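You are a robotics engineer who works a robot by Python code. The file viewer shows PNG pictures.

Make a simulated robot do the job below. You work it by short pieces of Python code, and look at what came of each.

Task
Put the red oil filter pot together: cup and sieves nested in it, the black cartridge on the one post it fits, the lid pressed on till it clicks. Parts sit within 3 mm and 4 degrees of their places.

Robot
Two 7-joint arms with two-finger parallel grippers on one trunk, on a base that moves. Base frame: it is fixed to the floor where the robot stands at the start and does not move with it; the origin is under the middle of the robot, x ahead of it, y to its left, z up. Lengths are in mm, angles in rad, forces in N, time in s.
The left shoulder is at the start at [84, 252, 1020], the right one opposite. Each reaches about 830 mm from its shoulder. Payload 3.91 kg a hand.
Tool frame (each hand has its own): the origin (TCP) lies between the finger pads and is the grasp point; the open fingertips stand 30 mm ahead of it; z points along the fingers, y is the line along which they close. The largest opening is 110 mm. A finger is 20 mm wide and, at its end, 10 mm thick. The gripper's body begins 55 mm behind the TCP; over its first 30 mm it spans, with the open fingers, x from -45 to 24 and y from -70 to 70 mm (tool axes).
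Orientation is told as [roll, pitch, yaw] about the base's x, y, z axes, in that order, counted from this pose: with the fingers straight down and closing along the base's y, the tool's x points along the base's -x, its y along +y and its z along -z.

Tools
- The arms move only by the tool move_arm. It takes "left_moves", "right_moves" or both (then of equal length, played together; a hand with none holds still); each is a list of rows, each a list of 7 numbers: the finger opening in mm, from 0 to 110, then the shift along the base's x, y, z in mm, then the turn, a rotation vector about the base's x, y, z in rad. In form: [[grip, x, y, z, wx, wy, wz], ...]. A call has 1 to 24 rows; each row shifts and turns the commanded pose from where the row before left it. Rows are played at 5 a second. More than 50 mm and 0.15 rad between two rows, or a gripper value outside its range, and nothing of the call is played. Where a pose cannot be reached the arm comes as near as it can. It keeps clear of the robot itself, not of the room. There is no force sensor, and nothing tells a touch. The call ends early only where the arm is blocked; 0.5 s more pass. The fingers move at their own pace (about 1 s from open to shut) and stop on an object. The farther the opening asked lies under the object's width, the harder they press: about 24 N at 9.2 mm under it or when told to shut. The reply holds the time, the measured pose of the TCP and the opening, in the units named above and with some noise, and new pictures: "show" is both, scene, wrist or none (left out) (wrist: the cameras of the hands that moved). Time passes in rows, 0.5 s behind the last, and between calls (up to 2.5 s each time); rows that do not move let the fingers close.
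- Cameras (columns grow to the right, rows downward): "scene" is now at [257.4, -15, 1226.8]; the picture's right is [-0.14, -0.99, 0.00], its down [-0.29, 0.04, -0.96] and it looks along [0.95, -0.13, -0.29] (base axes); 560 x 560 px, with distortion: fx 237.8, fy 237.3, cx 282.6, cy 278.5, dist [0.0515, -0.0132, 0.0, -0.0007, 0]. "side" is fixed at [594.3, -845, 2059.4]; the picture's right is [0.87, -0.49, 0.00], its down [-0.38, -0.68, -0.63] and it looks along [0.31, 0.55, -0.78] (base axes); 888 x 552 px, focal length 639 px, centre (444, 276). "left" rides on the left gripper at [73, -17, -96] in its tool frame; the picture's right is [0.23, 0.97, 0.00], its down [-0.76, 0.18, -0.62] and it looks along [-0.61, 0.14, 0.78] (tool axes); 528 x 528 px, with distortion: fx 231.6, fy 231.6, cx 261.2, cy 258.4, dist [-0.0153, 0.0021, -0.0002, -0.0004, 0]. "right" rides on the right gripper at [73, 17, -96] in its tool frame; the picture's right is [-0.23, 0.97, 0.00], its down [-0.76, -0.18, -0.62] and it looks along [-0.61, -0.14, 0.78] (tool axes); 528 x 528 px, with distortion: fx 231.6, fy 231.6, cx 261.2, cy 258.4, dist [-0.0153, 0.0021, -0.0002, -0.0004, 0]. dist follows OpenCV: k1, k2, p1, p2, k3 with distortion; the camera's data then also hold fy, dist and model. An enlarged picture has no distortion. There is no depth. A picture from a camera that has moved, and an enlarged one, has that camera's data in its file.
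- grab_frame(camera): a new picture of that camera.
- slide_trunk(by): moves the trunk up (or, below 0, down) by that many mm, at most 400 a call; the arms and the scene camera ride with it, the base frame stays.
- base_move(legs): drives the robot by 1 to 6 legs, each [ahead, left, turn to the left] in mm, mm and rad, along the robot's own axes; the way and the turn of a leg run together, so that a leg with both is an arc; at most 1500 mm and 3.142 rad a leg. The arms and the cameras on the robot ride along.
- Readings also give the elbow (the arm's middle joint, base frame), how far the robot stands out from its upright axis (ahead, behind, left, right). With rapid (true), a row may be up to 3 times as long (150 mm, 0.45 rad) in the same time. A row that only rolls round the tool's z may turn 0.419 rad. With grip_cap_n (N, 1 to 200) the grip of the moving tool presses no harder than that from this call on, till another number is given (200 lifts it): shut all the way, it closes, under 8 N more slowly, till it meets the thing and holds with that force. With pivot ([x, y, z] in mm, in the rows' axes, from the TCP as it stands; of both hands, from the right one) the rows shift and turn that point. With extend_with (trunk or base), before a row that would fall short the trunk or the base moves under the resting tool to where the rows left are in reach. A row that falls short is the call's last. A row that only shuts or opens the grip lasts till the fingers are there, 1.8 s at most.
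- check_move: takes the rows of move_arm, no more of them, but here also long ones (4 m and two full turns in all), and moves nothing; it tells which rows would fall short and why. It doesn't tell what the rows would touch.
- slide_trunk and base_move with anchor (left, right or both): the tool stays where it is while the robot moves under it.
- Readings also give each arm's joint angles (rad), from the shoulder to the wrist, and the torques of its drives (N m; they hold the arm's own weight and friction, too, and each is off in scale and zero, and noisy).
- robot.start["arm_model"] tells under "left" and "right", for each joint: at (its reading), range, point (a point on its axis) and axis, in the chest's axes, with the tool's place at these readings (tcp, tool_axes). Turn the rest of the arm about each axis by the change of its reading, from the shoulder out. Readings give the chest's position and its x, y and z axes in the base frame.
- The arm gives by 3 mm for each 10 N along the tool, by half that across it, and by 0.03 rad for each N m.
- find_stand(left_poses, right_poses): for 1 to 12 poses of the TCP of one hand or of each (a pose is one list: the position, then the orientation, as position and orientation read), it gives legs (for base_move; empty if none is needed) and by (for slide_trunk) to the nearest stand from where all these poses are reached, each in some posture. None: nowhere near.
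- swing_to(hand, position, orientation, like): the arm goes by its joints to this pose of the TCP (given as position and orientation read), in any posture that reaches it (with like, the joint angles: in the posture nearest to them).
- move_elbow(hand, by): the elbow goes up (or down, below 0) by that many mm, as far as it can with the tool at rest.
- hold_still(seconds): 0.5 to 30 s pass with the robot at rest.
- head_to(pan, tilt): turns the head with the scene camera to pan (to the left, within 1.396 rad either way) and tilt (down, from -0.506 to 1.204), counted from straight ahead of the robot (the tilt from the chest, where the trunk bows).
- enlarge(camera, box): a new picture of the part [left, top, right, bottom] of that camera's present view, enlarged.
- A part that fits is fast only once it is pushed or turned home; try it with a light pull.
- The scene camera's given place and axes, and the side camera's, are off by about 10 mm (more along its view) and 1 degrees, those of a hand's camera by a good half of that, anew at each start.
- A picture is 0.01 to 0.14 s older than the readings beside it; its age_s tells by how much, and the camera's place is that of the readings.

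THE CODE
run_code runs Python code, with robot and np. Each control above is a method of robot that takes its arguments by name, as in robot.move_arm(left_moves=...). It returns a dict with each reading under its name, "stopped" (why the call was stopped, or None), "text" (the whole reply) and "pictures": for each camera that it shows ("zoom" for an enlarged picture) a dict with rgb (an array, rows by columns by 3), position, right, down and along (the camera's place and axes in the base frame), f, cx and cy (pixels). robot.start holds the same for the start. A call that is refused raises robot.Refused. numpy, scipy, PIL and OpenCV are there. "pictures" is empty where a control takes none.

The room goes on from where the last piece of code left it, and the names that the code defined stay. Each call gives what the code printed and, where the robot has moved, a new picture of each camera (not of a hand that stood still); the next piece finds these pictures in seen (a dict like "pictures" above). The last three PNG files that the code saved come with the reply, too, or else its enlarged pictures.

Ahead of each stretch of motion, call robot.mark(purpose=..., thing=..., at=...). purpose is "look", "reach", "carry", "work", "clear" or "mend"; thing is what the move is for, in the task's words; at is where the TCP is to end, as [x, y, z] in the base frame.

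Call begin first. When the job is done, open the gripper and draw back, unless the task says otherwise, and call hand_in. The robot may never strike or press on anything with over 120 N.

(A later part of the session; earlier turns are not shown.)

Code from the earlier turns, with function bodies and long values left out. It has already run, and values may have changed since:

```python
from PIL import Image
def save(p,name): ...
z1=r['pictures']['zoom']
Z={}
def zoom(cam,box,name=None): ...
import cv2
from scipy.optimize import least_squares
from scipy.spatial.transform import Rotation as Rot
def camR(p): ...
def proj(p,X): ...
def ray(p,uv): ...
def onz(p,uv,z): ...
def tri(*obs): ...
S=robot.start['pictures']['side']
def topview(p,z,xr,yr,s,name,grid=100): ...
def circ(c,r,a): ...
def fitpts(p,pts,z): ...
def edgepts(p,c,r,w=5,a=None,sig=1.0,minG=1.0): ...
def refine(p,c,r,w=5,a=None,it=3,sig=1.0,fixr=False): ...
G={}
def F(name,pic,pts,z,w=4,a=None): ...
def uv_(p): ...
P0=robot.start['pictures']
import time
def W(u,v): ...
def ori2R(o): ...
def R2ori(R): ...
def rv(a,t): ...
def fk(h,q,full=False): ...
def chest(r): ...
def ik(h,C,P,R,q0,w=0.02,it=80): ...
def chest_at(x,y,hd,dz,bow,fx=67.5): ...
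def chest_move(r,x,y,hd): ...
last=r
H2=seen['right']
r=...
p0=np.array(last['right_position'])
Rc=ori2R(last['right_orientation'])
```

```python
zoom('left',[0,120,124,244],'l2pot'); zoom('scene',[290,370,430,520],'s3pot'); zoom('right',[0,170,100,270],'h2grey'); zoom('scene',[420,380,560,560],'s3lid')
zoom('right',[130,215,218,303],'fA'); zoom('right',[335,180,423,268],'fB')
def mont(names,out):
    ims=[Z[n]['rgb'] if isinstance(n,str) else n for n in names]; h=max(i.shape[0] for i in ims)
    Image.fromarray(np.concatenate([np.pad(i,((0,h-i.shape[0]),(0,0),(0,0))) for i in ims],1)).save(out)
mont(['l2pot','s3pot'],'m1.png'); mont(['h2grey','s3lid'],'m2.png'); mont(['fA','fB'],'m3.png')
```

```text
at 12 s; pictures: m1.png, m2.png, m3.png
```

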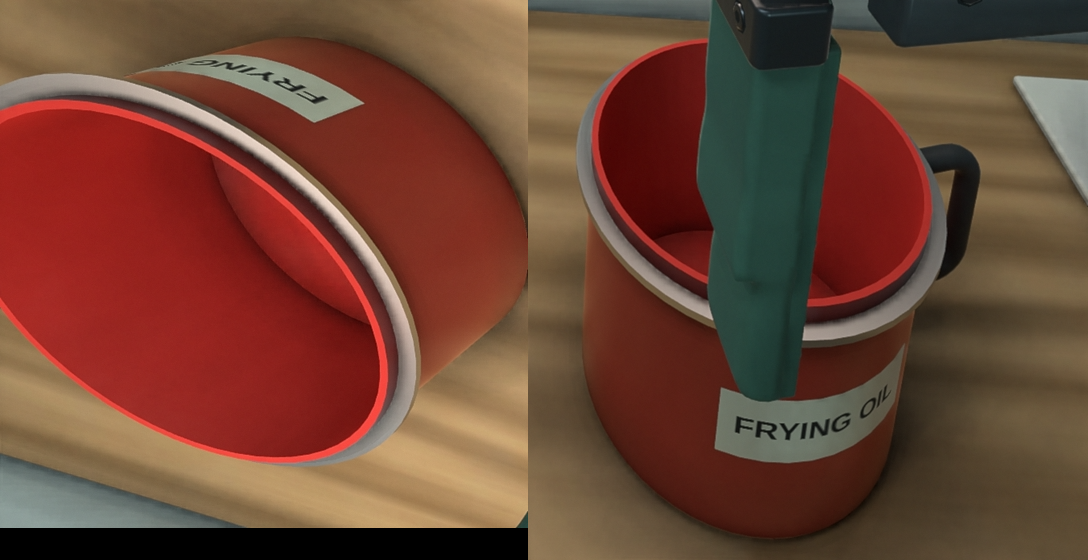

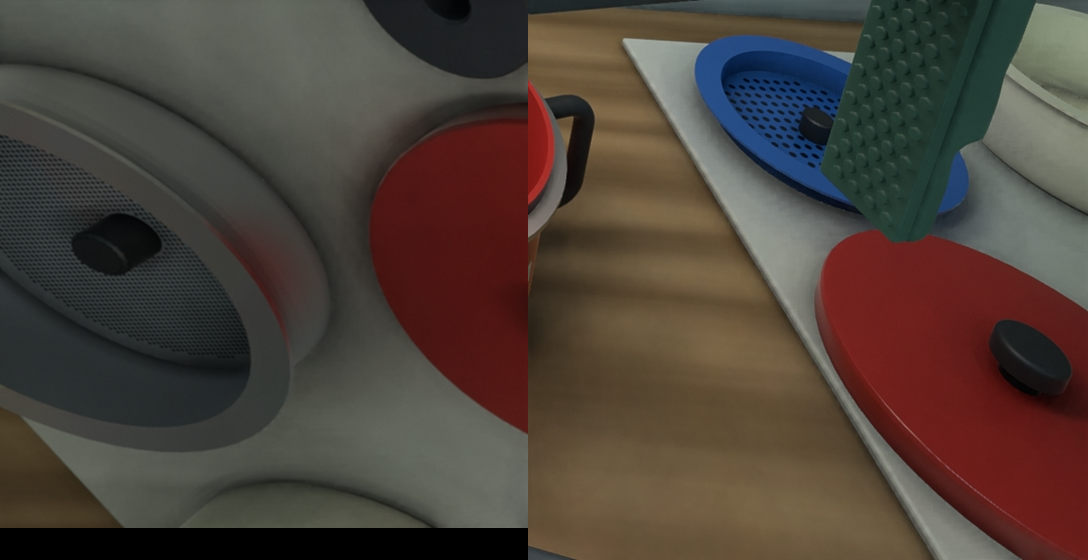

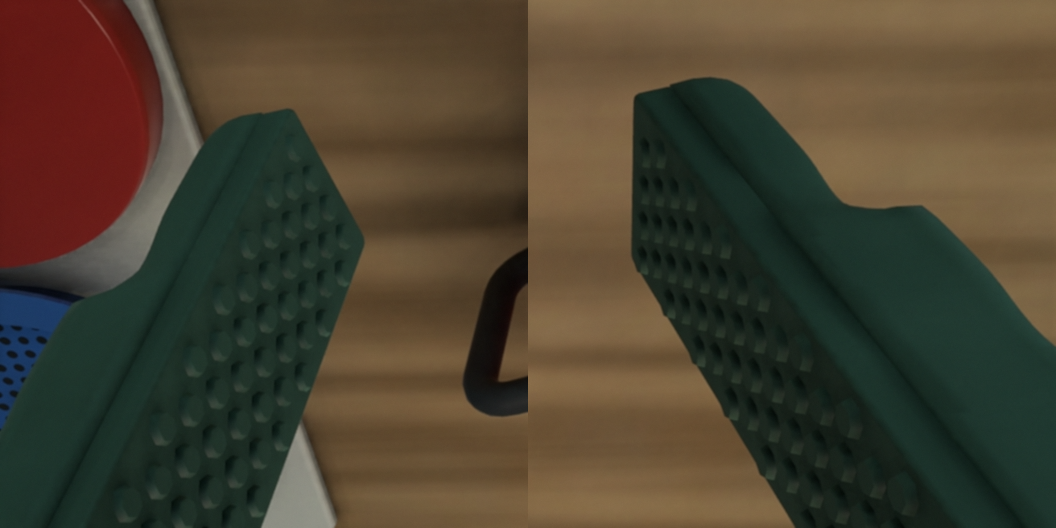

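```python
OBS=[]   # (picname, circle, edgepts)
PT=[]    # (picname, pointname, uv)
META={}  # picname -> (cam, reading id, stand)
for n in ['cup0','grey0','lid0','blue0','pot0']: META[n]=('side',None,None)
Z['S']=S; META['S']=('side',None,None)
for n in ['sc0','sc1']: META[n]=('scene','s0',0)
for n in ['h1','w4']: META[n]=('right','r1',1)
for n in ['h2pot','h2cup','h2lid','h2grey','fA','fB']: META[n]=('right','r2',None)
META['l2pot']=('left','l2',None)
for n in ['s3pot','s3lid']: META[n]=('scene','s2',None)
def addc(pic,name,pts,z,w=3,a=None):
    c,r=fitpts(Z[pic],pts,z); c,r,e,E=refine(Z[pic],c,r,w,a)
    P=onz(Z[pic],E,c[2]); d=np.abs(np.hypot(P[:,0]-c[0],P[:,1]-c[1])-r); E=E[d<max(3*e,0.25)]
    OBS.append((pic,name,E)); print(pic,name,c.round(1),'d=%.1f'%(2*r),'err %.2f'%e,len(E))
for k,(c,r,pic,E) in G.items():
    if k!='lid':
        P=onz(Z[pic],E,c[2]); d=np.abs(np.hypot(P[:,0]-c[0],P[:,1]-c[1])-r); OBS.append((pic,k,E[d<0.5]))
addc('h2pot','pot_o',[(108,345),(290,208),(469,335),(285,470)],985,2.5)
addc('h2pot','pot_i',[(116,345),(290,216),(461,335),(285,465)],985,2.5)
addc('h2cup','cup_o',[(55,240),(150,190),(417,350),(325,394)],920)
addc('h2cup','cup_i',[(78,250),(165,207),(396,350),(320,384)],920)
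addc('h2grey','grey_o',[(290,370),(180,451),(0,100),(210,228)],895)
addc('h2grey','grey_i',[(250,365),(160,427),(0,133),(150,215)],895)
addc('l2pot','pot_o',[(60,100),(388,375),(285,463),(0,305)],985,3)
addc('l2pot','pot_i',[(65,109),(379,375),(285,457),(0,297)],985,3)
addc('s3pot','pot_o',[(64,135),(160,42),(403,205),(290,306)],985,2.5)
addc('s3pot','pot_i',[(70,135),(160,47),(396,205),(290,298)],985,2.5)
addc('s3lid','blue_o',[(167,70),(225,36),(440,185),(200,127)],875)
addc('sc0','cup_o',[(214,180),(290,166),(378,187),(300,199)],920,2)
addc('sc0','grey_o',[(348,248),(430,235),(537,266),(450,279)],895,2)
addc('sc0','blue_o',[(55,252),(140,233),(227,260),(140,279)],875,2)
addc('sc1','pot_o',[(110,182),(218,158),(327,181),(220,207)],985,2)
addc('h1','cup_o',[(0,420),(70,391),(239,470),(170,499)],920)
def show(pic,extra=None,out=None,p=None):
    im=Z[pic]['rgb'].copy()
    for pc,n,E in OBS:
        if pc==pic:
            for e in E: cv2.circle(im,(int(round(e[0])),int(round(e[1]))),1,(0,255,255),-1)
    return im
mont([show('h2pot'),show('h2cup'),show('h2grey')],'m1.png'); mont([show('l2pot'),show('s3pot'),show('s3lid')],'m2.png'); mont([show('sc0'),show('sc1'),show('h1')],'m3.png')
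```

```text
h2pot pot_o [1222.3  -71.7  985. ] d=151.4 err 0.29 112
h2pot pot_i [1222.3  -71.3  985. ] d=144.5 err 0.23 91
h2cup cup_o [1566.3 -491.2  920. ] d=159.6 err 0.28 64
h2cup cup_i [1567.7 -491.4  920. ] d=139.3 err 0.30 82
h2grey grey_o [1373.  -561.1  895. ] d=160.9 err 0.13 46
h2grey grey_i [1374.2 -560.5  895. ] d=132.0 err 0.15 57
l2pot pot_o [1232.3  -68.6  985. ] d=155.0 err 0.14 91
l2pot pot_i [1232.4  -68.7  985. ] d=148.8 err 0.16 97
s3pot pot_o [1232.2  -74.8  985. ] d=151.4 err 0.10 61
s3pot pot_i [1233.   -73.4  985. ] d=147.8 err 0.28 85
s3lid blue_o [1479.6 -319.2  875. ] d=157.7 err 0.20 85
sc0 cup_o [1559.5 -501.9  920. ] d=155.6 err 0.39 76
sc0 grey_o [1371.8 -566.1  895. ] d=153.9 err 0.81 51
sc0 blue_o [1483.9 -326.9  875. ] d=159.0 err 0.71 98
sc1 pot_o [1238.1  -87.   985. ] d=153.0 err 0.69 78
h1 cup_o [1576.2 -493.5  920. ] d=160.1 err 0.65 66
at 12 s; pictures: m1.png, m2.png, m3.png
```

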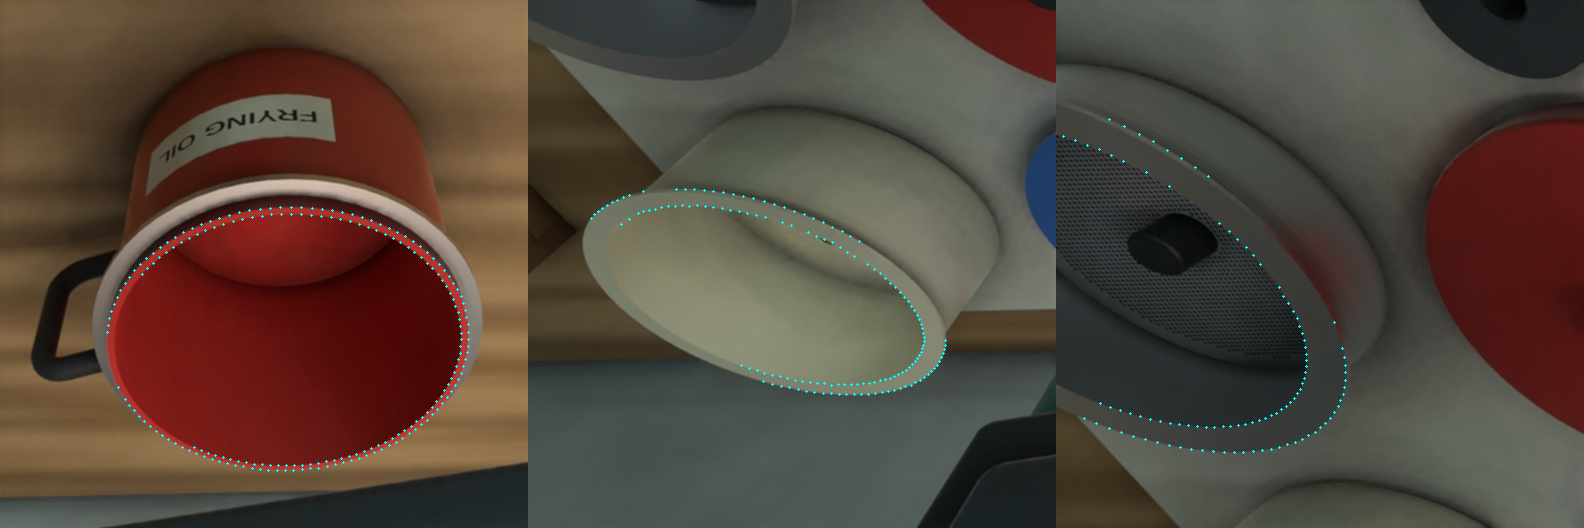

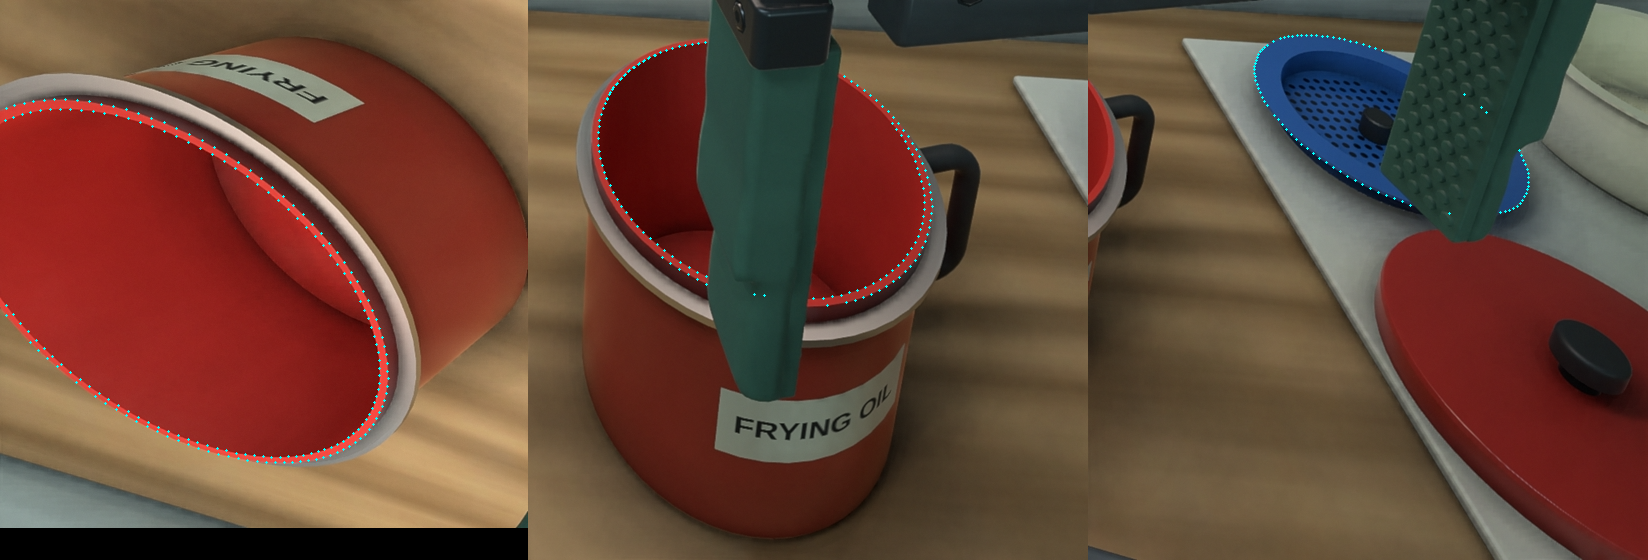

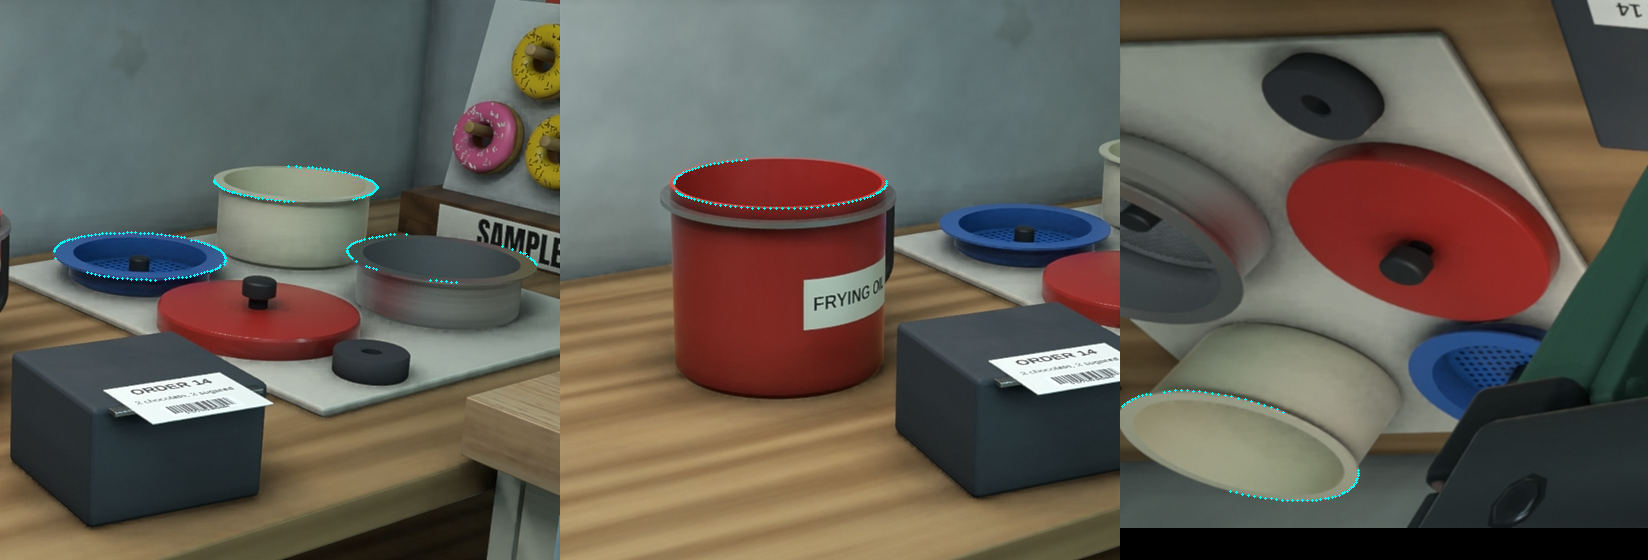

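```python
Z['z1']=z1; META['z1']=('side',None,None)
PT=[('z1','matFL',(156,306),1),('h2lid','matFL',(339,11),1.5),('h1','matFL',(326,33),1.5),('sc0','matFL',(325,410),1.5),
('blue0','matBL',(297,44),1.5),('s3lid','matBL',(95,39),1.5),('s3pot','matBL',(487,76),1.5),
('pot0','labT',(243,360),1),('h2pot','labT',(336,141),1),('l2pot','labT',(317,123),1),('s3pot','labT',(193,388),1),('sc1','labT',(243,280),1),
('pot0','labB',(237,418),1),('h2pot','labB',(331,98),1),('l2pot','labB',(364,103),1),('s3pot','labB',(187,449),1),('sc1','labB',(244,330),1),
('lid0','lidk',(443,159),2),('sc0','lidk',(259,280),2),('h2lid','lidk',(251,405),2),('s3lid','lidk',(505,350),3),('h1','lidk',(284,268),2),
('lid0','cart',(261,436),1),('sc0','cart',(371,351),1),('h2lid','cart',(148,121),1.5),('h1','cart',(195,105),1.5),
('grey0','greyk',(415,298),2),('h2grey','greyk',(101,253),2),('blue0','bluek',(431,271),2),('sc0','bluek',(139,257),2),('sc1','bluek',(464,228),2)]
# tool-frame points seen by the right camera
TP=[('fA',(10,-55,30),(294,108)),('fA',(-10,-55,30),(365,242)),('fB',(10,55,30),(107,95)),('fB',(-10,55,30),(104,263))]
Rt=ori2R(last['right_orientation']); pt=np.array(last['right_position'])
CT_p=Rt.T@(H2['position']-pt); CT_R=camR(H2)@Rt; print(CT_p,CT_R)
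for pic,X,uv in TP: print(proj(Z[pic],pt+Rt@np.array(X)),uv)
```

```text
[ 72.999  17.609 -94.891] [[-0.227  0.974 -0.002]
 [-0.761 -0.179 -0.624]
 [-0.608 -0.14   0.782]]
[[250.354  99.838]] (294, 108)
[[331.065 244.827]] (365, 242)
[[91.587 85.283]] (107, 95)
[[ 90.145 263.647]] (104, 263)
at 12 s; pictures: none, as the robot has not moved
```

```python
PAIRS=[(robot.start,P0['right']),(last,H2)]
def nominal():
    ps=[];Rs=[]
    for r,p in PAIRS:
        Rt=ori2R(r['right_orientation']); ps.append(Rt.T@(p['position']-np.array(r['right_position']))); Rs.append(camR(p)@Rt)
    return np.mean(ps,0),Rot.from_matrix(Rs).mean().as_matrix(),np.array(ps)
CT_p,CT_R,_=nominal(); print(_)
X={}; SIG={}
def var(k,v,s=None):
    if k not in X: X[k]=np.array(v,float); SIG[k]=None if s is None else np.array(s,float)
var('side',np.zeros(6),[10,10,15,.017,.017,.017]); var('scene',np.zeros(6),[10,10,15,.017,.017,.017])
var('right',np.zeros(6),[5,5,7,.01,.01,.01]); var('left',np.zeros(6),[5,5,7,.01,.01,.01])
for s in (0,1): var(('st',s),np.zeros(3),[6,6,.006])
var('pot',[1230,-75,985]); var('cup',[1567,-495,920]); var('grey',[1375,-562,895]); var('blue',[1485,-322,875]); var('cart',[1215,-437,872])
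for k,v in dict(pot_o=76,pot_i=73,cup_o=79,cup_i=70,grey_o=79,grey_i=66,blue_o=79,blue_i=61.5,cart_o=27.4,cart_i=7.7).items(): var('r_'+k,[v])
for k,v in dict(matFL=(1149,-379,853),matBL=(1530,-200,853),labT=(1160,-80,940),labB=(1160,-80,905),lidk=(1330,-389,895)).items(): var(k,v)
var('greyk',[875]); var('bluek',[873])
STP={0:np.array([0,0,0.]),1:np.array([450,-181,0.])}
def cpic(p,meta,x=None):
    x=X if x is None else x
    cam,rid,st=meta; R=camR(p); pos=np.array(p['position'],float); d=x[cam]
    pos=pos+R.T@d[:3]; R=Rot.from_rotvec(d[3:]).as_matrix().T@R
    if rid is not None and ('n',rid) in x:
        n=x[('n',rid)]; pos=pos+n[:3]; R=R@Rot.from_rotvec(n[3:]).as_matrix().T
    if st is not None:
        s=x[('st',st)]; Rz=rv([0,0,1],s[2]); pos=STP[st]+Rz@(pos-STP[st])+[s[0],s[1],0]; R=R@Rz.T
    q=dict(p); q['position']=pos; q['right'],q['down'],q['along']=R; return q
def toolcam(p,x=None):
    x=X if x is None else x
    q=dict(p); q['position']=CT_p; q['right'],q['down'],q['along']=CT_R
    return cpic(q,('right',None,None),x)
def getpt(n,x):
    if n in('greyk','bluek','cupk'): return np.r_[x[n[:-1]][:2],x[n][0]]
    return x[n]
def circres(p,E,c,r):
    P=onz(p,E,c[2]); a=np.arctan2(P[:,1]-c[1],P[:,0]-c[0]); u=proj(p,circ(c,r,a)); t=proj(p,circ(c,r,a+.01))-u; t/=np.linalg.norm(t,axis=1)[:,None]
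    return (E-u)[:,0]*t[:,1]-(E-u)[:,1]*t[:,0]
NS=[.5,.5,.5,.0015,.0015,.0015]
def solve(verbose=True):
    for m in META.values():
        if m[1] is not None: var(('n',m[1]),np.zeros(6),NS)
    keys=list(X); idx=np.cumsum([0]+[len(X[k]) for k in keys])
    def un(v): return {k:v[idx[i]:idx[i+1]] for i,k in enumerate(keys)}
    def res(v,det=False):
        x=un(v); cp={n:cpic(Z[n],META[n],x) for n in META}; out=[];D=[]
        for pic,n,E in OBS:
            E=E[::max(1,len(E)//40)]; e=circres(cp[pic],E,x[n.split('_')[0]],x['r_'+n][0]); out.append(e/0.5*np.sqrt(10/len(E))); D.append((pic,n,round(float(np.sqrt(np.mean(e**2))),2)))
        for pic,n,uv,s in PT:
            e=proj(cp[pic],getpt(n,x))[0]-uv; out.append(e/s); D.append((pic,n,e.round(1)))
        for pic,P,uv in TP:
            e=proj(toolcam(Z[pic],x),P)[0]-uv; out.append(e/4); D.append((pic,P,e.round(1)))
        for k in keys:
            if SIG[k] is not None: out.append(x[k]/SIG[k])
        return D if det else np.concatenate(out)
    v0=np.concatenate([X[k] for k in keys])
    s=least_squares(res,v0,x_scale='jac',loss='soft_l1',max_nfev=25)
    sd=un(np.sqrt(np.diag(np.linalg.pinv(s.jac.T@s.jac))))
    for k,v in un(s.x).items(): X[k]=v.copy()
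    if verbose:
        for k in keys: print(k,X[k].round(4 if len(X[k])==6 else 2),'+-',sd[k].round(3))
        print('cost',s.cost)
    if verbose==2:
        for d in res(s.x,True): print(d)
np.set_printoptions(precision=4)
t0=time.time(); solve(2); print(time.time()-t0)
```

```text
[[ 73.286  18.373 -95.573]
 [ 72.999  17.609 -94.891]]
side [-2.8284 -0.2722 -3.3598  0.0002 -0.0018 -0.0006] +- [ 6.454  3.6   10.948  0.001  0.004  0.004]
scene [ 0.7859  1.5364 -1.0761  0.0003 -0.0012 -0.0099] +- [3.95  3.272 4.596 0.002 0.007 0.003]
right [-5.1262 -0.0206  2.3924 -0.0029  0.0002  0.0042] +- [1.622 0.617 3.923 0.003 0.005 0.005]
left [-5.1661 -0.7297  3.0114  0.0039 -0.0006  0.0021] +- [5.586 3.939 4.622 0.003 0.006 0.007]
('st', 0) [-6.19  3.76  0.  ] +- [6.626 4.811 0.004]
('st', 1) [ 0.69 -1.29 -0.  ] +- [4.299 4.056 0.004]
pot [1234.23  -76.7   982.52] +- [6.15  4.148 4.726]
cup [1568.46 -496.13  920.71] +- [9.263 6.362 5.232]
grey [1372.9  -560.99  897.49] +- [7.784 6.197 5.39 ]
blue [1486.17 -322.04  874.43] +- [8.318 5.292 5.591]
cart [1212.09 -434.74  872.27] +- [6.376 5.036 5.599]
r_pot_o [76.53] +- [0.765]
r_pot_i [73.5] +- [0.735]
r_cup_o [79.2] +- [0.797]
r_cup_i [69.8] +- [0.704]
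r_grey_o [78.98] +- [0.794]
r_grey_i [65.73] +- [0.661]
r_blue_o [79.07] +- [0.794]
r_blue_i [61.65] +- [0.622]
r_cart_o [27.56] +- [0.288]
r_cart_i [7.83] +- [0.117]
matFL [1147.16 -373.39  851.49] +- [5.95  4.598 5.868]
matBL [1533.97 -195.69  847.87] +- [8.731 5.253 6.015]
labT [1157.77  -87.47  931.79] +- [5.64  3.94  5.144]
labB [1157.06  -88.19  897.35] +- [5.656 3.943 5.419]
lidk [1328.77 -383.96  893.33] +- [7.19  5.066 5.538]
greyk [872.53] +- [5.643]
bluek [870.37] +- [5.731]
('n', 's0') [-0.3018  0.9111 -0.2552 -0.003  -0.0003  0.0015] +- [0.631 1.481 0.59  0.002 0.001 0.002]
('n', 'r1') [ 0.1078  0.019  -0.0396  0.002   0.0014  0.0005] +- [0.516 0.5   0.497 0.003 0.002 0.002]
('n', 'r2') [ 4.5596 -2.5488 -0.8267  0.0053 -0.0018 -0.0039] +- [4.456 3.789 1.216 0.004 0.002 0.004]
('n', 'l2') [ 2.5005 -2.2948 -1.3117 -0.0017  0.0009 -0.0056] +- [4.84  4.43  2.249 0.003 0.002 0.009]
('n', 's2') [ 0.5612 -0.8235 -2.2491 -0.0015 -0.0009  0.0034] +- [0.917 1.318 1.815 0.002 0.002 0.004]
cost 353.5560521814531
('cup0', 'cup_o', 0.6)
('cup0', 'cup_i', 0.66)
('grey0', 'grey_o', 0.59)
('grey0', 'grey_i', 0.46)
('blue0', 'blue_o', 0.54)
('blue0', 'blue_i', 0.32)
('pot0', 'pot_o', 0.48)
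('pot0', 'pot_i', 0.44)
('lid0', 'cart_o', 1.07)
('lid0', 'cart_i', 1.03)
('h2pot', 'pot_o', 0.55)
('h2pot', 'pot_i', 0.69)
('h2cup', 'cup_o', 1.36)
('h2cup', 'cup_i', 0.98)
('h2grey', 'grey_o', 0.65)
('h2grey', 'grey_i', 1.5)
('l2pot', 'pot_o', 0.59)
('l2pot', 'pot_i', 0.55)
('s3pot', 'pot_o', 1.66)
('s3pot', 'pot_i', 1.14)
('s3lid', 'blue_o', 0.68)
('sc0', 'cup_o', 0.51)
('sc0', 'grey_o', 0.53)
('sc0', 'blue_o', 0.68)
('sc1', 'pot_o', 0.86)
('h1', 'cup_o', 0.48)
('z1', 'matFL', array([-0.3,  1. ]))
('h2lid', 'matFL', array([-0.5,  4.3]))
('h1', 'matFL', array([-0.6,  3.4]))
('sc0', 'matFL', array([-4.4,  1. ]))
('blue0', 'matBL', array([-0.2, -0.3]))
('s3lid', 'matBL', array([ 0.5, -0.3]))
('s3pot', 'matBL', array([0.1, 0.5]))
('pot0', 'labT', array([-1.3,  0.1]))
('h2pot', 'labT', array([-0.6, -0.4]))
('l2pot', 'labT', array([-0.8,  0. ]))
('s3pot', 'labT', array([-0.8, -1.2]))
('sc1', 'labT', array([0.1, 1.1]))
('pot0', 'labB', array([-1.9,  0.4]))
('h2pot', 'labB', array([-1.6,  0.5]))
('l2pot', 'labB', array([ 0.9, -0.8]))
('s3pot', 'labB', array([ 0.1, -1.3]))
('sc1', 'labB', array([ 0.3, -0.5]))
('lid0', 'lidk', array([-0.9,  1.6]))
('sc0', 'lidk', array([-0.1,  1.3]))
('h2lid', 'lidk', array([-1.1,  0.5]))
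('s3lid', 'lidk', array([-4. , -0.4]))
('h1', 'lidk', array([-0.6,  3.2]))
('lid0', 'cart', array([0.8, 1. ]))
('sc0', 'cart', array([-0.7, -0.7]))
('h2lid', 'cart', array([ 0.3, -1.3]))
('h1', 'cart', array([ 3.4, -0.7]))
('grey0', 'greyk', array([-1.2, -0. ]))
('h2grey', 'greyk', array([-0.8, -0.5]))
('blue0', 'bluek', array([ 0.2, -1.4]))
('sc0', 'bluek', array([0.7, 1.3]))
('sc1', 'bluek', array([0.8, 0.8]))
('fA', (10, -55, 30), array([ -4.5, -11.6]))
('fA', (-10, -55, 30), array([3.9, 1.1]))
('fB', (10, 55, 30), array([ 44. , -21.3]))
('fB', (-10, 55, 30), array([40.9, -7.6]))
47.29432678222656
at 12 s; pictures: none, as the robot has not moved
```

```python
var('pad',[10,0,30],None); X['pad']=np.array([0.,0.,0.]); SIG['pad']=np.array([1.0,0.7,1.0])
EXTRA=[]  # (keys, func)
def pkeys(pic):
    cam,rid,st=META[pic]; k=[cam]
    if rid is not None: k.append(('n',rid))
    if st is not None: k.append(('st',st))
    return k
def blocks():
    B=[]
    for pic,n,E in OBS:
        E=E[::max(1,len(E)//50)]; o=n.split('_')[0]
        B.append((pkeys(pic)+[o,'r_'+n],(lambda x,pic=pic,n=n,E=E,o=o: circres(cpic(Z[pic],META[pic],x),E,x[o],x['r_'+n][0])/0.6),10/len(E),True,(pic,n)))
    for pic,n,uv,s in PT:
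        B.append((pkeys(pic)+[n]+([n[:-1]] if n in('greyk','bluek','cupk') else []),(lambda x,pic=pic,n=n,uv=uv,s=s:(proj(cpic(Z[pic],META[pic],x),getpt(n,x))[0]-uv)/s),1,True,(pic,n)))
    for pic,P,uv in TP:
        B.append((['right','pad'],(lambda x,pic=pic,P=P,uv=uv:(proj(toolcam(Z[pic],x),np.array(P)+np.sign(P)*x['pad'])[0]-uv)/2.5),1,True,(pic,P)))
    for k in X:
        if SIG[k] is not None: B.append(([k],(lambda x,k=k:x[k]/SIG[k]),1,False,('prior',k)))
    for ks,f,nm in EXTRA: B.append((ks,f,1,False,nm))
    return B
def solve(verbose=1,iters=8,only=None):
    global SD
    for m in META.values():
        if m[1] is not None: var(('n',m[1]),np.zeros(6),NS)
    keys=list(X); idx=np.cumsum([0]+[len(X[k]) for k in keys]); I={k:np.arange(idx[i],idx[i+1]) for i,k in enumerate(keys)}; N=idx[-1]; B=blocks()
    for it in range(iters):
        A=np.eye(N)*1e-6; b=np.zeros(N); cost=0
        for ks,f,w,rob,nm in B:
            e=f(X); J=[]; ii=np.concatenate([I[k] for k in ks])
            for k in ks:
                for j in range(len(X[k])):
                    o=X[k][j]; X[k][j]=o+1e-5; J.append((f(X)-e)/1e-5); X[k][j]=o
            J=np.array(J).T; ww=w/np.sqrt(1+(e/1.5)**2) if rob else w*np.ones(len(e))
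            A[np.ix_(ii,ii)]+=J.T@(J*ww[:,None]); b[ii]+=J.T@(e*ww); cost+=(ww*e*e).sum()
        d=-np.linalg.solve(A,b)
        for k in keys: X[k]=X[k]+d[I[k]]
        if np.abs(d).max()<0.02: break
    sd=np.sqrt(np.diag(np.linalg.inv(A))); SD={k:sd[I[k]] for k in keys}
    if verbose:
        for k in (only or keys): print(k,X[k].round(4 if len(X[k])==6 else 2),'+-',SD[k].round(3))
        print('cost',cost,'it',it)
    if verbose==2:
        for ks,f,w,rob,nm in B:
            e=f(X); s=np.sqrt(np.mean(e**2))
            if s>1.5: print(nm,round(s,2),e.round(1) if len(e)<7 else '')
t0=time.time(); solve(2,15); print(time.time()-t0)
```

```text
side [ 3.3394  4.1071 -5.6568  0.0051 -0.0122 -0.0055] +- [2.948 1.886 6.54  0.001 0.002 0.002]
scene [-3.5155  3.2258 -6.9484  0.0062 -0.0065 -0.0127] +- [1.197 1.782 1.635 0.002 0.003 0.002]
right [-4.0302 -1.3338 -3.2677 -0.0104  0.0048  0.0068] +- [0.391 0.678 1.848 0.002 0.002 0.002]
left [-3.8977 -3.2797 -5.1081  0.0012  0.0036  0.0036] +- [1.946 2.268 2.474 0.003 0.004 0.004]
('st', 0) [-4.75  1.77 -0.  ] +- [4.307 2.544 0.002]
('st', 1) [-0.17 -1.74  0.  ] +- [1.988 2.375 0.002]
pot [1224.71  -73.28  989.77] +- [1.891 1.209 2.638]
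cup [1557.38 -488.63  929.94] +- [3.892 2.375 2.985]
grey [1365.2  -554.4   905.01] +- [2.867 2.432 3.05 ]
blue [1475.47 -315.68  883.26] +- [3.331 1.625 3.193]
cart [1205.17 -429.84  879.34] +- [1.948 1.674 3.156]
r_pot_o [76.27] +- [0.449]
r_pot_i [73.2] +- [0.431]
r_cup_o [78.6] +- [0.476]
r_cup_i [69.29] +- [0.423]
r_grey_o [78.43] +- [0.475]
r_grey_i [65.28] +- [0.397]
r_blue_o [78.58] +- [0.474]
r_blue_i [61.28] +- [0.377]
r_cart_o [27.45] +- [0.183]
r_cart_i [7.83] +- [0.099]
matFL [1138.26 -368.53  859.41] +- [1.751 1.426 3.348]
matBL [1521.06 -190.04  858.46] +- [3.78  1.734 3.594]
labT [1149.02  -84.22  938.83] +- [1.562 1.119 2.885]
labB [1148.44  -84.73  904.56] +- [1.57  1.124 3.049]
lidk [1320.35 -378.52  900.97] +- [2.618 1.618 3.191]
greyk [880.05] +- [3.251]
bluek [879.32] +- [3.343]
('n', 's0') [-0.033   0.0123  0.1474  0.      0.0001 -0.0001] +- [0.499 0.499 0.478 0.001 0.001 0.001]
('n', 'r1') [-0.0012 -0.0121 -0.0046  0.0001  0.0014  0.0001] +- [0.498 0.499 0.488 0.001 0.001 0.001]
('n', 'r2') [ 0.0085  0.0583  0.0116  0.0004 -0.0015 -0.0003] +- [0.495 0.496 0.486 0.001 0.001 0.001]
('n', 'l2') [ 0.0032 -0.0571  0.      0.0001  0.0001 -0.    ] +- [0.498 0.498 0.498 0.001 0.001 0.001]
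('n', 's2') [ 0.021   0.0131 -0.1528 -0.     -0.0002  0.0002] +- [0.499 0.498 0.478 0.001 0.001 0.001]
pad [-0.37 -0.1  -0.01] +- [0.188 0.638 0.971]
cost 220.7237220736127 it 6
('lid0', 'cart_o') 1.68 
('lid0', 'cart_i') 1.81 
('h2cup', 'cup_o') 2.56 
('h2grey', 'grey_o') 2.13 
('s3pot', 'pot_o') 3.33 
('z1', 'matFL') 1.73 [-2.3  0.9]
3.526219606399536
at 12 s; pictures: none, as the robot has not moved
```

```python
def C(n): return cpic(Z[n],META[n])
def zon(p,uv,xy):
    d=ray(p,uv)[0]; t=np.dot(np.array(xy[:2])-p['position'][:2],d[:2])/np.dot(d[:2],d[:2]); P=p['position']+t*d; return round(P[2],1),round(np.linalg.norm(P[:2]-xy[:2]),1)
def fit_zr(p,pts,xy,z0,r0):
    s=least_squares(lambda v:circres(p,np.array(pts,float),np.r_[xy[:2],v[0]],v[1]),[z0,r0]); return s.x[0].round(1),(2*s.x[1]).round(1),np.abs(s.fun).max().round(1)
def overlay(pic,circles,scale=1,box=None,p=None):
    p=C(pic) if p is None else p; im=p['rgb'].copy()
    if box is None: box=(0,0,im.shape[1],im.shape[0])
    im=cv2.resize(im[box[1]:box[3],box[0]:box[2]],None,fx=scale,fy=scale,interpolation=cv2.INTER_CUBIC)
    for c,r in circles:
        for u in proj(p,circ(c,r,np.linspace(0,2*np.pi,48,endpoint=False))):
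            u=(u-box[:2]+0.5)*scale-0.5
            if np.isfinite(u).all() and np.abs(u).max()<1e4: cv2.circle(im,(int(round(u[0])),int(round(u[1]))),1,(0,255,255),-1)
    return im
cu=X['cup']; print('cup',cu)
print('cup post top',zon(C('cup0'),(386,327),cu),'base',fit_zr(C('cup0'),[(349,355),(370,374),(386,366),(355,368)],cu,862,7))
print('cup floor edge',fit_zr(C('cup0'),[(240,217),(310,205),(400,217),(480,262),(545,335),(566,400)],cu,862,69))
print('cup outer bottom',fit_zr(C('cup0'),[(164,320),(180,385),(250,466),(340,514),(430,529),(520,505)],cu,860,71))
g=X['grey']; print('grey',g,'knob top',zon(C('grey0'),(415,298),g),'base',fit_zr(C('grey0'),[(372,315),(405,345),(430,332),(382,337)],g,862,9))
print('grey floor',fit_zr(C('grey0'),[(245,190),(350,157),(450,180),(540,245),(596,370)],g,862,65))
print('grey outer bottom',fit_zr(C('grey0'),[(197,290),(230,385),(320,465),(440,505),(530,490)],g,860,67))
b=X['blue']; print('blue',b,'knob top',zon(C('blue0'),(431,271),b),'base',fit_zr(C('blue0'),[(397,290),(425,314),(447,302),(405,307)],b,862,9))
l=X['lidk']; print('lid top edge',fit_zr(C('lid0'),[(203,165),(390,13),(660,235),(465,392),(300,335),(560,68)],l,876,81),'bottom',fit_zr(C('lid0'),[(193,195),(250,320),(360,398),(470,418),(600,378)],l,860,81))
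print('lid knob lower edge',fit_zr(C('lid0'),[(398,175),(440,211),(478,190),(410,200)],l,890,14))
ca=X['cart']; print('cart bottom',fit_zr(C('lid0'),[(174,450),(200,508),(265,532),(325,505)],ca,860,27))
po=X['pot']; print('pot',po,'ring outer top',fit_zr(C('pot0'),[(185,190),(625,210),(420,364),(260,313),(580,300)],po,980,82),'ring inner',fit_zr(C('pot0'),[(420,348),(300,322),(540,313),(215,240)],po,980,76))
print('pot bottom',fit_zr(C('pot0'),[(188,410),(240,503),(330,544),(520,515)],po,858,76))
mont([overlay('cup0',[(np.r_[cu[:2],863],7),(np.r_[cu[:2],885],7)],3,(290,270,460,410)),overlay('grey0',[(np.r_[g[:2],863],9.5),(np.r_[g[:2],880],9.5)],3,(330,240,500,380)),overlay('blue0',[(np.r_[b[:2],863],9.5),(np.r_[b[:2],880],9.5)],3,(340,210,510,350))],'m1.png')
```

```text
cup [1557.3804 -488.6309  929.9357]
cup post top (np.float64(883.7), np.float64(0.5)) base (np.float64(863.3), np.float64(13.6), np.float64(1.3))
cup floor edge (np.float64(864.4), np.float64(138.6), np.float64(1.8))
cup outer bottom (np.float64(862.5), np.float64(144.1), np.float64(0.9))
grey [1365.1952 -554.4006  905.014 ] knob top (np.float64(880.7), np.float64(0.2)) base (np.float64(865.4), np.float64(20.0), np.float64(1.5))
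grey floor (np.float64(860.6), np.float64(132.8), np.float64(0.5))
grey outer bottom (np.float64(866.0), np.float64(137.8), np.float64(1.3))
blue [1475.4652 -315.6808  883.2649] knob top (np.float64(878.4), np.float64(0.2)) base (np.float64(864.1), np.float64(19.6), np.float64(2.2))
lid top edge (np.float64(878.6), np.float64(163.2), np.float64(2.0)) bottom (np.float64(865.2), np.float64(167.9), np.float64(5.0))
lid knob lower edge (np.float64(891.3), np.float64(29.8), np.float64(3.4))
cart bottom (np.float64(862.6), np.float64(55.8), np.float64(2.0))
pot [1224.7094  -73.2774  989.7707] ring outer top (np.float64(982.2), np.float64(165.8), np.float64(4.8)) ring inner (np.float64(981.2), np.float64(151.4), np.float64(3.0))
pot bottom (np.float64(857.3), np.float64(153.7), np.float64(3.6))
at 12 s; pictures: m1.png
```

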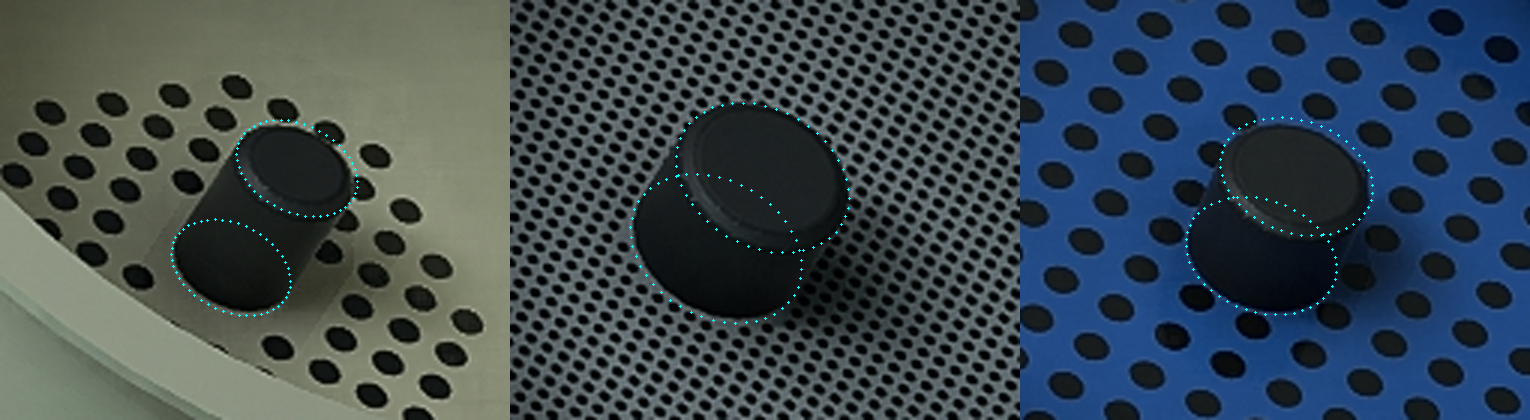

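```python
from scipy.spatial.transform import Slerp
CMD={'p':np.array(last['right_position'],float),'R':ori2R(last['right_orientation']),'g':110.}
LOG=[]
def rounded(pts,rad):
    pts=[np.array(p,float) for p in pts]; out=[pts[0]]
    for i in range(1,len(pts)-1):
        a,b,c=pts[i-1],pts[i],pts[i+1]; la,lc=np.linalg.norm(b-a),np.linalg.norm(c-b)
        r=rad[i-1] if hasattr(rad,'__len__') else rad
        ra=min(r,la*(1 if i==1 else .5)); rc=min(r,lc*(1 if i==len(pts)-2 else .5)); s=b+(a-b)/la*ra; e=b+(c-b)/lc*rc
        for t in np.linspace(0,1,21): out.append((1-t)**2*s+2*t*(1-t)*b+t*t*e)
    out.append(pts[-1]); return np.array(out)
def plan(pts,R=None,g=None,vmax=42,rad=60,rot=(0,1),gr=(0,1),n=None,ease=(3,3)):
    P=rounded([CMD['p']]+list(pts),rad); s=np.r_[0,np.cumsum(np.linalg.norm(np.diff(P,axis=0),axis=1))]; L=s[-1]
    R=CMD['R'] if R is None else R; g=CMD['g'] if g is None else g
    w=Rot.from_matrix(R@CMD['R'].T).as_rotvec()
    for m in ([n] if n else range(1,60)):
        k=np.arange(m); v=np.minimum(1,np.minimum((k+1)/(ease[0]+1),(m-k)/(ease[1]+1))); f=np.r_[0,np.cumsum(v)/v.sum()]
        fr=np.clip((f-rot[0])/(rot[1]-rot[0]),0,1)
        if np.diff(f).max()*L<=vmax and np.diff(fr).max()*np.linalg.norm(w)<=0.13: break
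    Q=np.stack([np.interp(f*L,s,P[:,i]) for i in range(3)],1); fg=np.clip((f-gr[0])/(gr[1]-gr[0]),0,1)
    return [[float(CMD['g']+(g-CMD['g'])*fg[i+1]),*map(float,Q[i+1]-Q[i]),*map(float,w*(fr[i+1]-fr[i]))] for i in range(m)]
def run(rows,quiet=False,**kw):
    global last
    r=robot.move_arm(right_moves=rows,**kw)
    for row in rows: CMD['p']=CMD['p']+row[1:4]; CMD['R']=Rot.from_rotvec(row[4:7]).as_matrix()@CMD['R']; CMD['g']=row[0]
    last=r; LOG.append((r,dict(CMD)))
    if r['stopped']:
        print('STOPPED',r['stopped']); print(r['text'])
    dR=Rot.from_matrix(ori2R(r['right_orientation'])@CMD['R'].T).as_rotvec()
    if not quiet: print('t',r['clock'],'rows',len(rows),'pos',r['right_position'],'ori',r['right_orientation'],'w',r['right_width'],'| meas-cmd',(np.array(r['right_position'])-CMD['p']).round(1),dR.round(3),'\n q',r['right_joint angles'],'tau',r['right_joint torques'],'elbow',r['right_elbow'],'chest',r['chest position'])
    return r
Rcup=ori2R((0,-0.28,-0.15))
def tcp_for(gp,R,ahead): return np.array(gp,float)-R[:,2]*ahead
pre=tcp_for([cu[0],cu[1],876],Rcup,22)+[0,0,88]
rows=plan([pre+[-70,35,45],pre],Rcup,45,vmax=46,rad=90,rot=(0,0.9))
print(len(rows),pre,robot.check_move(right_moves=rows)['text'])
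robot.mark(purpose='reach',thing='cup',at=list(pre-[0,0,88]))
r=run(rows)
```

```text
18 [1551.3689 -487.7224  985.1432] every row is in reach
t 16.5 rows 18 pos [1549.6, -487.3, 984.3] ori [0.002, -0.283, -0.151] w 45.2 | meas-cmd [-1.8  0.4 -0.8] [ 0.001 -0.003 -0.   ] 
 q [2.154, 1.103, -1.597, 0.782, -1.712, 1.395, -2.66] tau [20.43, -1.23, 7.81, 0.77, -0.1, -0.54, -0.01] elbow [1199.0, -544.8, 1144.9] chest [718.2, -238.1, 1135.8]
at 16 s; pictures: scene, right, side
```

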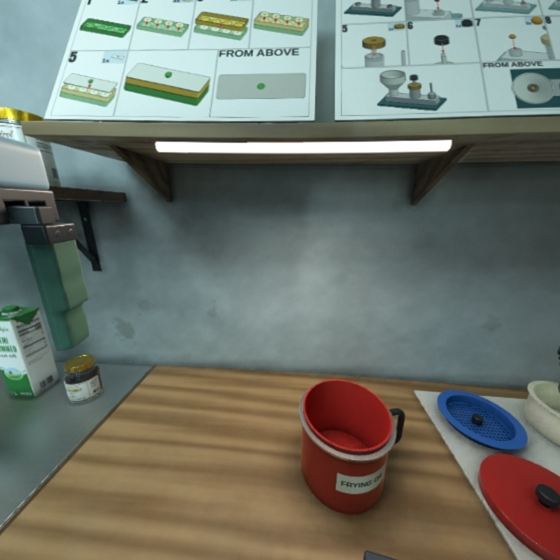

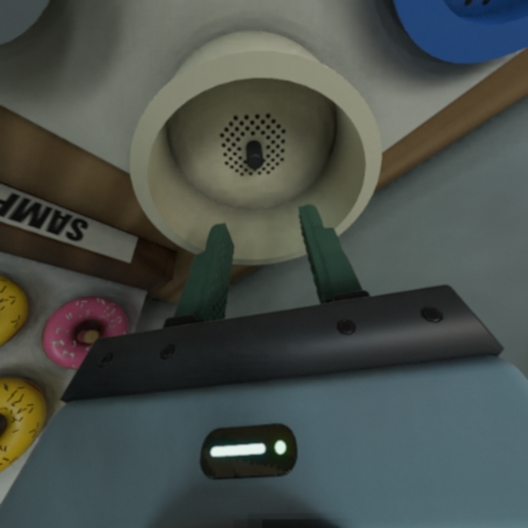

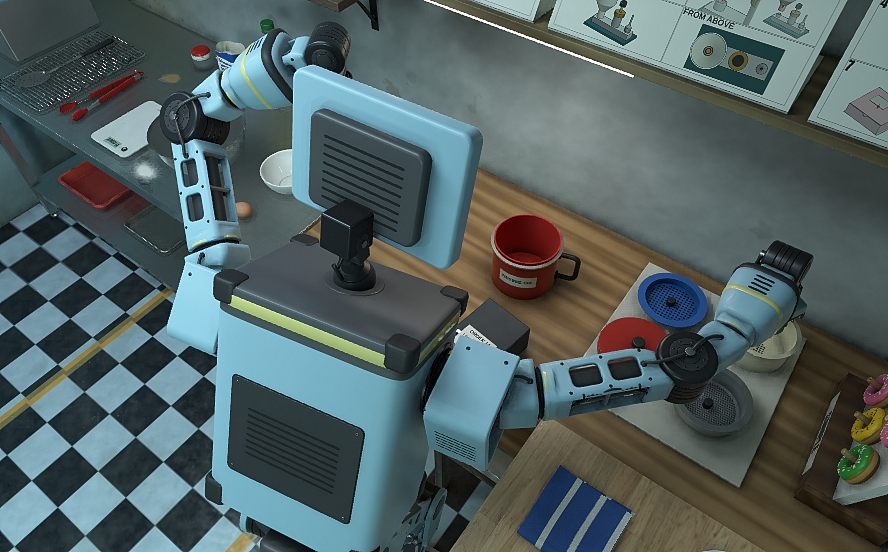

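```python
PAIRS.append((last,seen['right']))
zoom('right',[120,20,390,290],'h3cup'); zoom('right',[210,110,298,198],'h3post'); zoom('right',[195,190,335,330],'h3f')
zoom('scene',[290,370,430,520],'s4pot'); zoom('scene',[420,380,560,560],'s4lid')
for n in ['h3cup','h3post','h3f']: META[n]=('right','r3',None)
for n in ['s4pot','s4lid']: META[n]=('scene','s3',None)
def autoc(pic,name,w=6,a=None,sig=1.0,add=True,w2=2.5):
    p=C(pic); o=name.split('_')[0]; c,r=X[o].copy(),X['r_'+name][0]
    c,r,e,E=refine(p,c,r,w,a,sig=sig); E=edgepts(p,c,r,w2,a,sig); d=np.abs(circres(p,E,c,r)); E=E[d<max(1.5,3*np.median(d))]
    if add: OBS.append((pic,name,E))
    print(pic,name,c.round(1),'d=%.1f'%(2*r),'err %.2f'%e,len(E))
autoc('h3cup','cup_o',8); autoc('h3cup','cup_i',8)
autoc('s4pot','pot_o',2.5);autoc('s4pot','pot_i',2.5);autoc('s4lid','blue_o',3);autoc('s4lid','blue_i',3)
mont([show('h3cup'),overlay('h3post',[(np.r_[cu[:2],863],7),(np.r_[cu[:2],884],7)]),'h3f'],'m1.png'); mont([show('s4pot'),show('s4lid')],'m2.png')
print(nominal()[2])
```

```text
h3cup cup_o [1559.3 -492.   929.9] d=164.2 err 0.10 102
h3cup cup_i [1559.3 -492.   929.9] d=145.0 err 0.07 109
s4pot pot_o [1224.8  -73.   989.8] d=153.0 err 0.09 120
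s4pot pot_i [1224.7  -73.   989.8] d=146.7 err 0.12 120
s4lid blue_o [1475.3 -315.6  883.3] d=157.5 err 0.23 119
s4lid blue_i [1475.8 -315.9  883.3] d=122.5 err 0.10 115
[[ 73.2861  18.3734 -95.5733]
 [ 72.9994  17.6091 -94.8912]
 [ 71.3206  16.6351 -96.2107]]
at 16 s; pictures: s4lid.png, m1.png, m2.png
```

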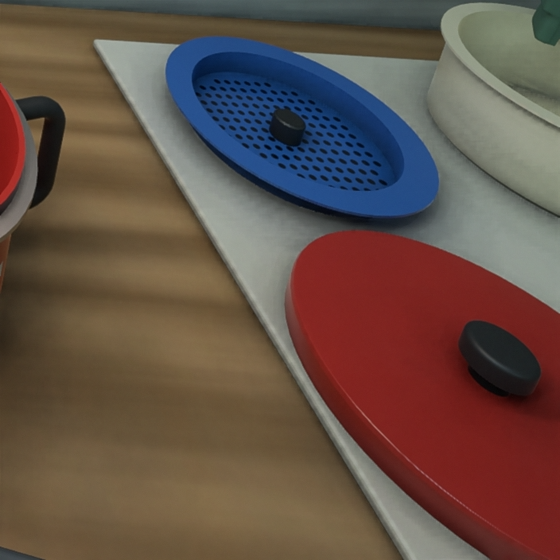

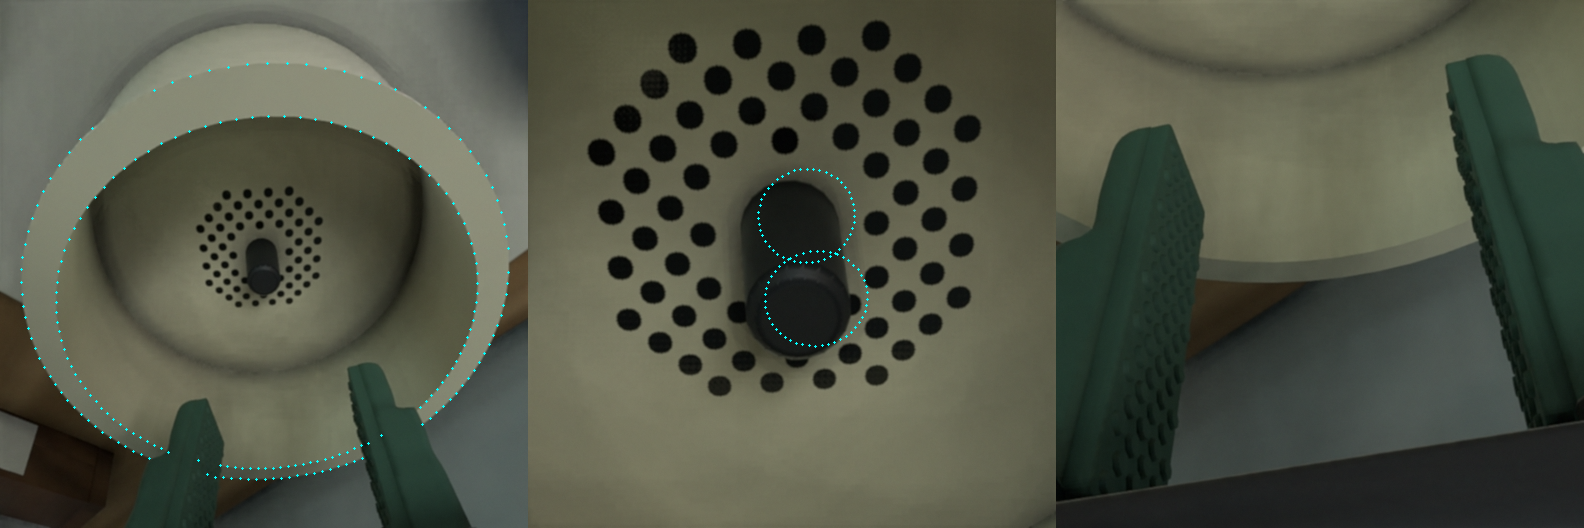

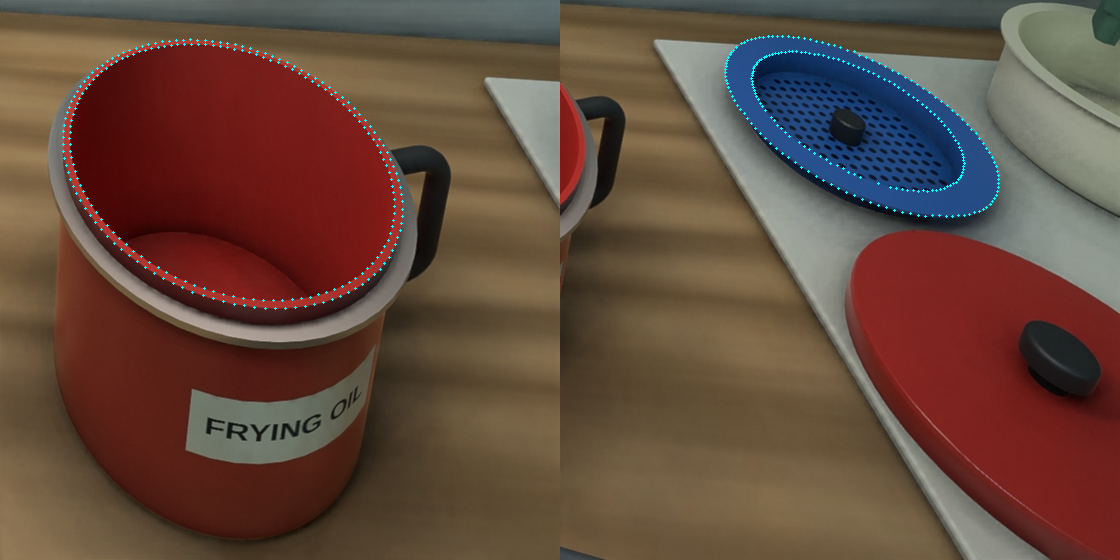

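```python
OBS[:]=[o for o in OBS if o[0]!='s3pot' and not (o[0] in('h2cup','h2grey') and o[1].endswith('_o'))]
CT_p=np.array([72.8,17.2,-95.8]); CT_R=nominal()[1]
TP+= [('h3f',(10,-22.6,30),(115,124)),('h3f',(-10,-22.6,30),(149,213)),('h3f',(10,22.6,30),(390,65))]
NS=[.7,.7,.7,.0015,.0015,.0015]
for k in X:
    if isinstance(k,tuple) and k[0]=='n': SIG[k]=np.array(NS)
solve(2,15)
cu=X['cup']
print(fit_zr(C('h3post'),[(213,228),(225,195),(262,180),(295,192),(310,220)],cu,868,7), zon(C('h3post'),(272,313),cu), zon(C('cup0'),(386,327),cu))
mont([overlay('h3cup',[(cu,X['r_cup_o'][0]),(cu-[0,0,67],69.3),(cu-[0,0,70],72)]),overlay('h3post',[(cu-[0,0,67],7),(cu-[0,0,47],7)])],'m1.png')
```

```text
side [ 0.329   3.1679 -3.0002  0.0055 -0.0105 -0.0053] +- [2.404 1.867 2.108 0.001 0.002 0.001]
scene [-3.5969  0.8392 -8.0911  0.0064 -0.0044 -0.0135] +- [1.167 1.509 1.318 0.001 0.002 0.001]
right [-3.1061 -2.0294 -5.9199 -0.0125  0.0027  0.0077] +- [0.308 0.654 1.248 0.001 0.002 0.001]
left [-4.494  -2.7195 -8.0981  0.0008  0.0017  0.0054] +- [1.629 2.269 2.152 0.003 0.004 0.004]
('st', 0) [-1.51  1.69 -0.  ] +- [2.357 2.244 0.002]
('st', 1) [ 2.18 -2.25  0.  ] +- [1.741 2.381 0.002]
pot [1221.97  -75.09  994.88] +- [0.987 0.734 1.516]
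cup [1551.92 -488.71  936.42] +- [1.129 0.727 1.475]
grey [1361.03 -553.76  911.03] +- [0.979 0.709 1.517]
blue [1471.01 -316.55  889.51] +- [1.105 0.627 1.565]
cart [1202.26 -429.62  885.05] +- [0.889 0.664 1.616]
r_pot_o [75.89] +- [0.151]
r_pot_i [72.79] +- [0.145]
r_cup_o [78.08] +- [0.157]
r_cup_i [68.95] +- [0.14]
r_grey_o [77.96] +- [0.155]
r_grey_i [64.96] +- [0.133]
r_blue_o [78.16] +- [0.156]
r_blue_i [60.93] +- [0.132]
r_cart_o [27.3] +- [0.096]
r_cart_i [7.79] +- [0.088]
matFL [1135.73 -368.33  865.31] +- [1.117 0.842 1.87 ]
matBL [1516.43 -191.77  864.97] +- [1.767 0.957 2.127]
labT [1146.88  -85.76  944.19] +- [1.    0.786 1.649]
labB [1146.37  -86.26  910.08] +- [1.007 0.794 1.688]
lidk [1316.77 -378.75  906.86] +- [1.252 0.743 1.79 ]
greyk [886.08] +- [1.69]
bluek [885.58] +- [1.812]
('n', 's0') [-0.0206  0.023   0.2121  0.0005 -0.0009 -0.0001] +- [0.696 0.696 0.628 0.001 0.001 0.001]
('n', 'r1') [ 0.0296 -0.0307  0.0794 -0.0002  0.0012  0.0001] +- [0.696 0.696 0.665 0.001 0.001 0.001]
('n', 'r2') [ 0.249  -0.1426  0.91    0.0002 -0.0016 -0.0006] +- [0.647 0.645 0.583 0.001 0.001 0.001]
('n', 'l2') [ 0.0089 -0.1271  0.0303  0.0001  0.0001 -0.0001] +- [0.694 0.695 0.696 0.001 0.001 0.001]
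('n', 's2') [-0.1105  0.234   0.2184 -0.0002  0.0002 -0.0003] +- [0.578 0.606 0.631 0.001 0.001 0.001]
pad [-0.23  0.85 -0.16] +- [0.154 0.347 0.964]
('n', 'r3') [-0.2665  0.2915 -1.0162  0.0005  0.0002  0.0001] +- [0.667 0.663 0.592 0.001 0.001 0.001]
('n', 's3') [ 0.1165 -0.2333 -0.4293 -0.0008  0.0001  0.0005] +- [0.577 0.604 0.597 0.001 0.001 0.001]
cost 168.19356880226573 it 3
('lid0', 'cart_o') 1.68 
('lid0', 'cart_i') 1.82 
('z1', 'matFL') 1.81 [-2.5  0.6]
(np.float64(870.4), np.float64(13.7), np.float64(0.8)) (np.float64(891.1), np.float64(0.3)) (np.float64(890.4), np.float64(0.4))
at 16 s; pictures: m1.png
```

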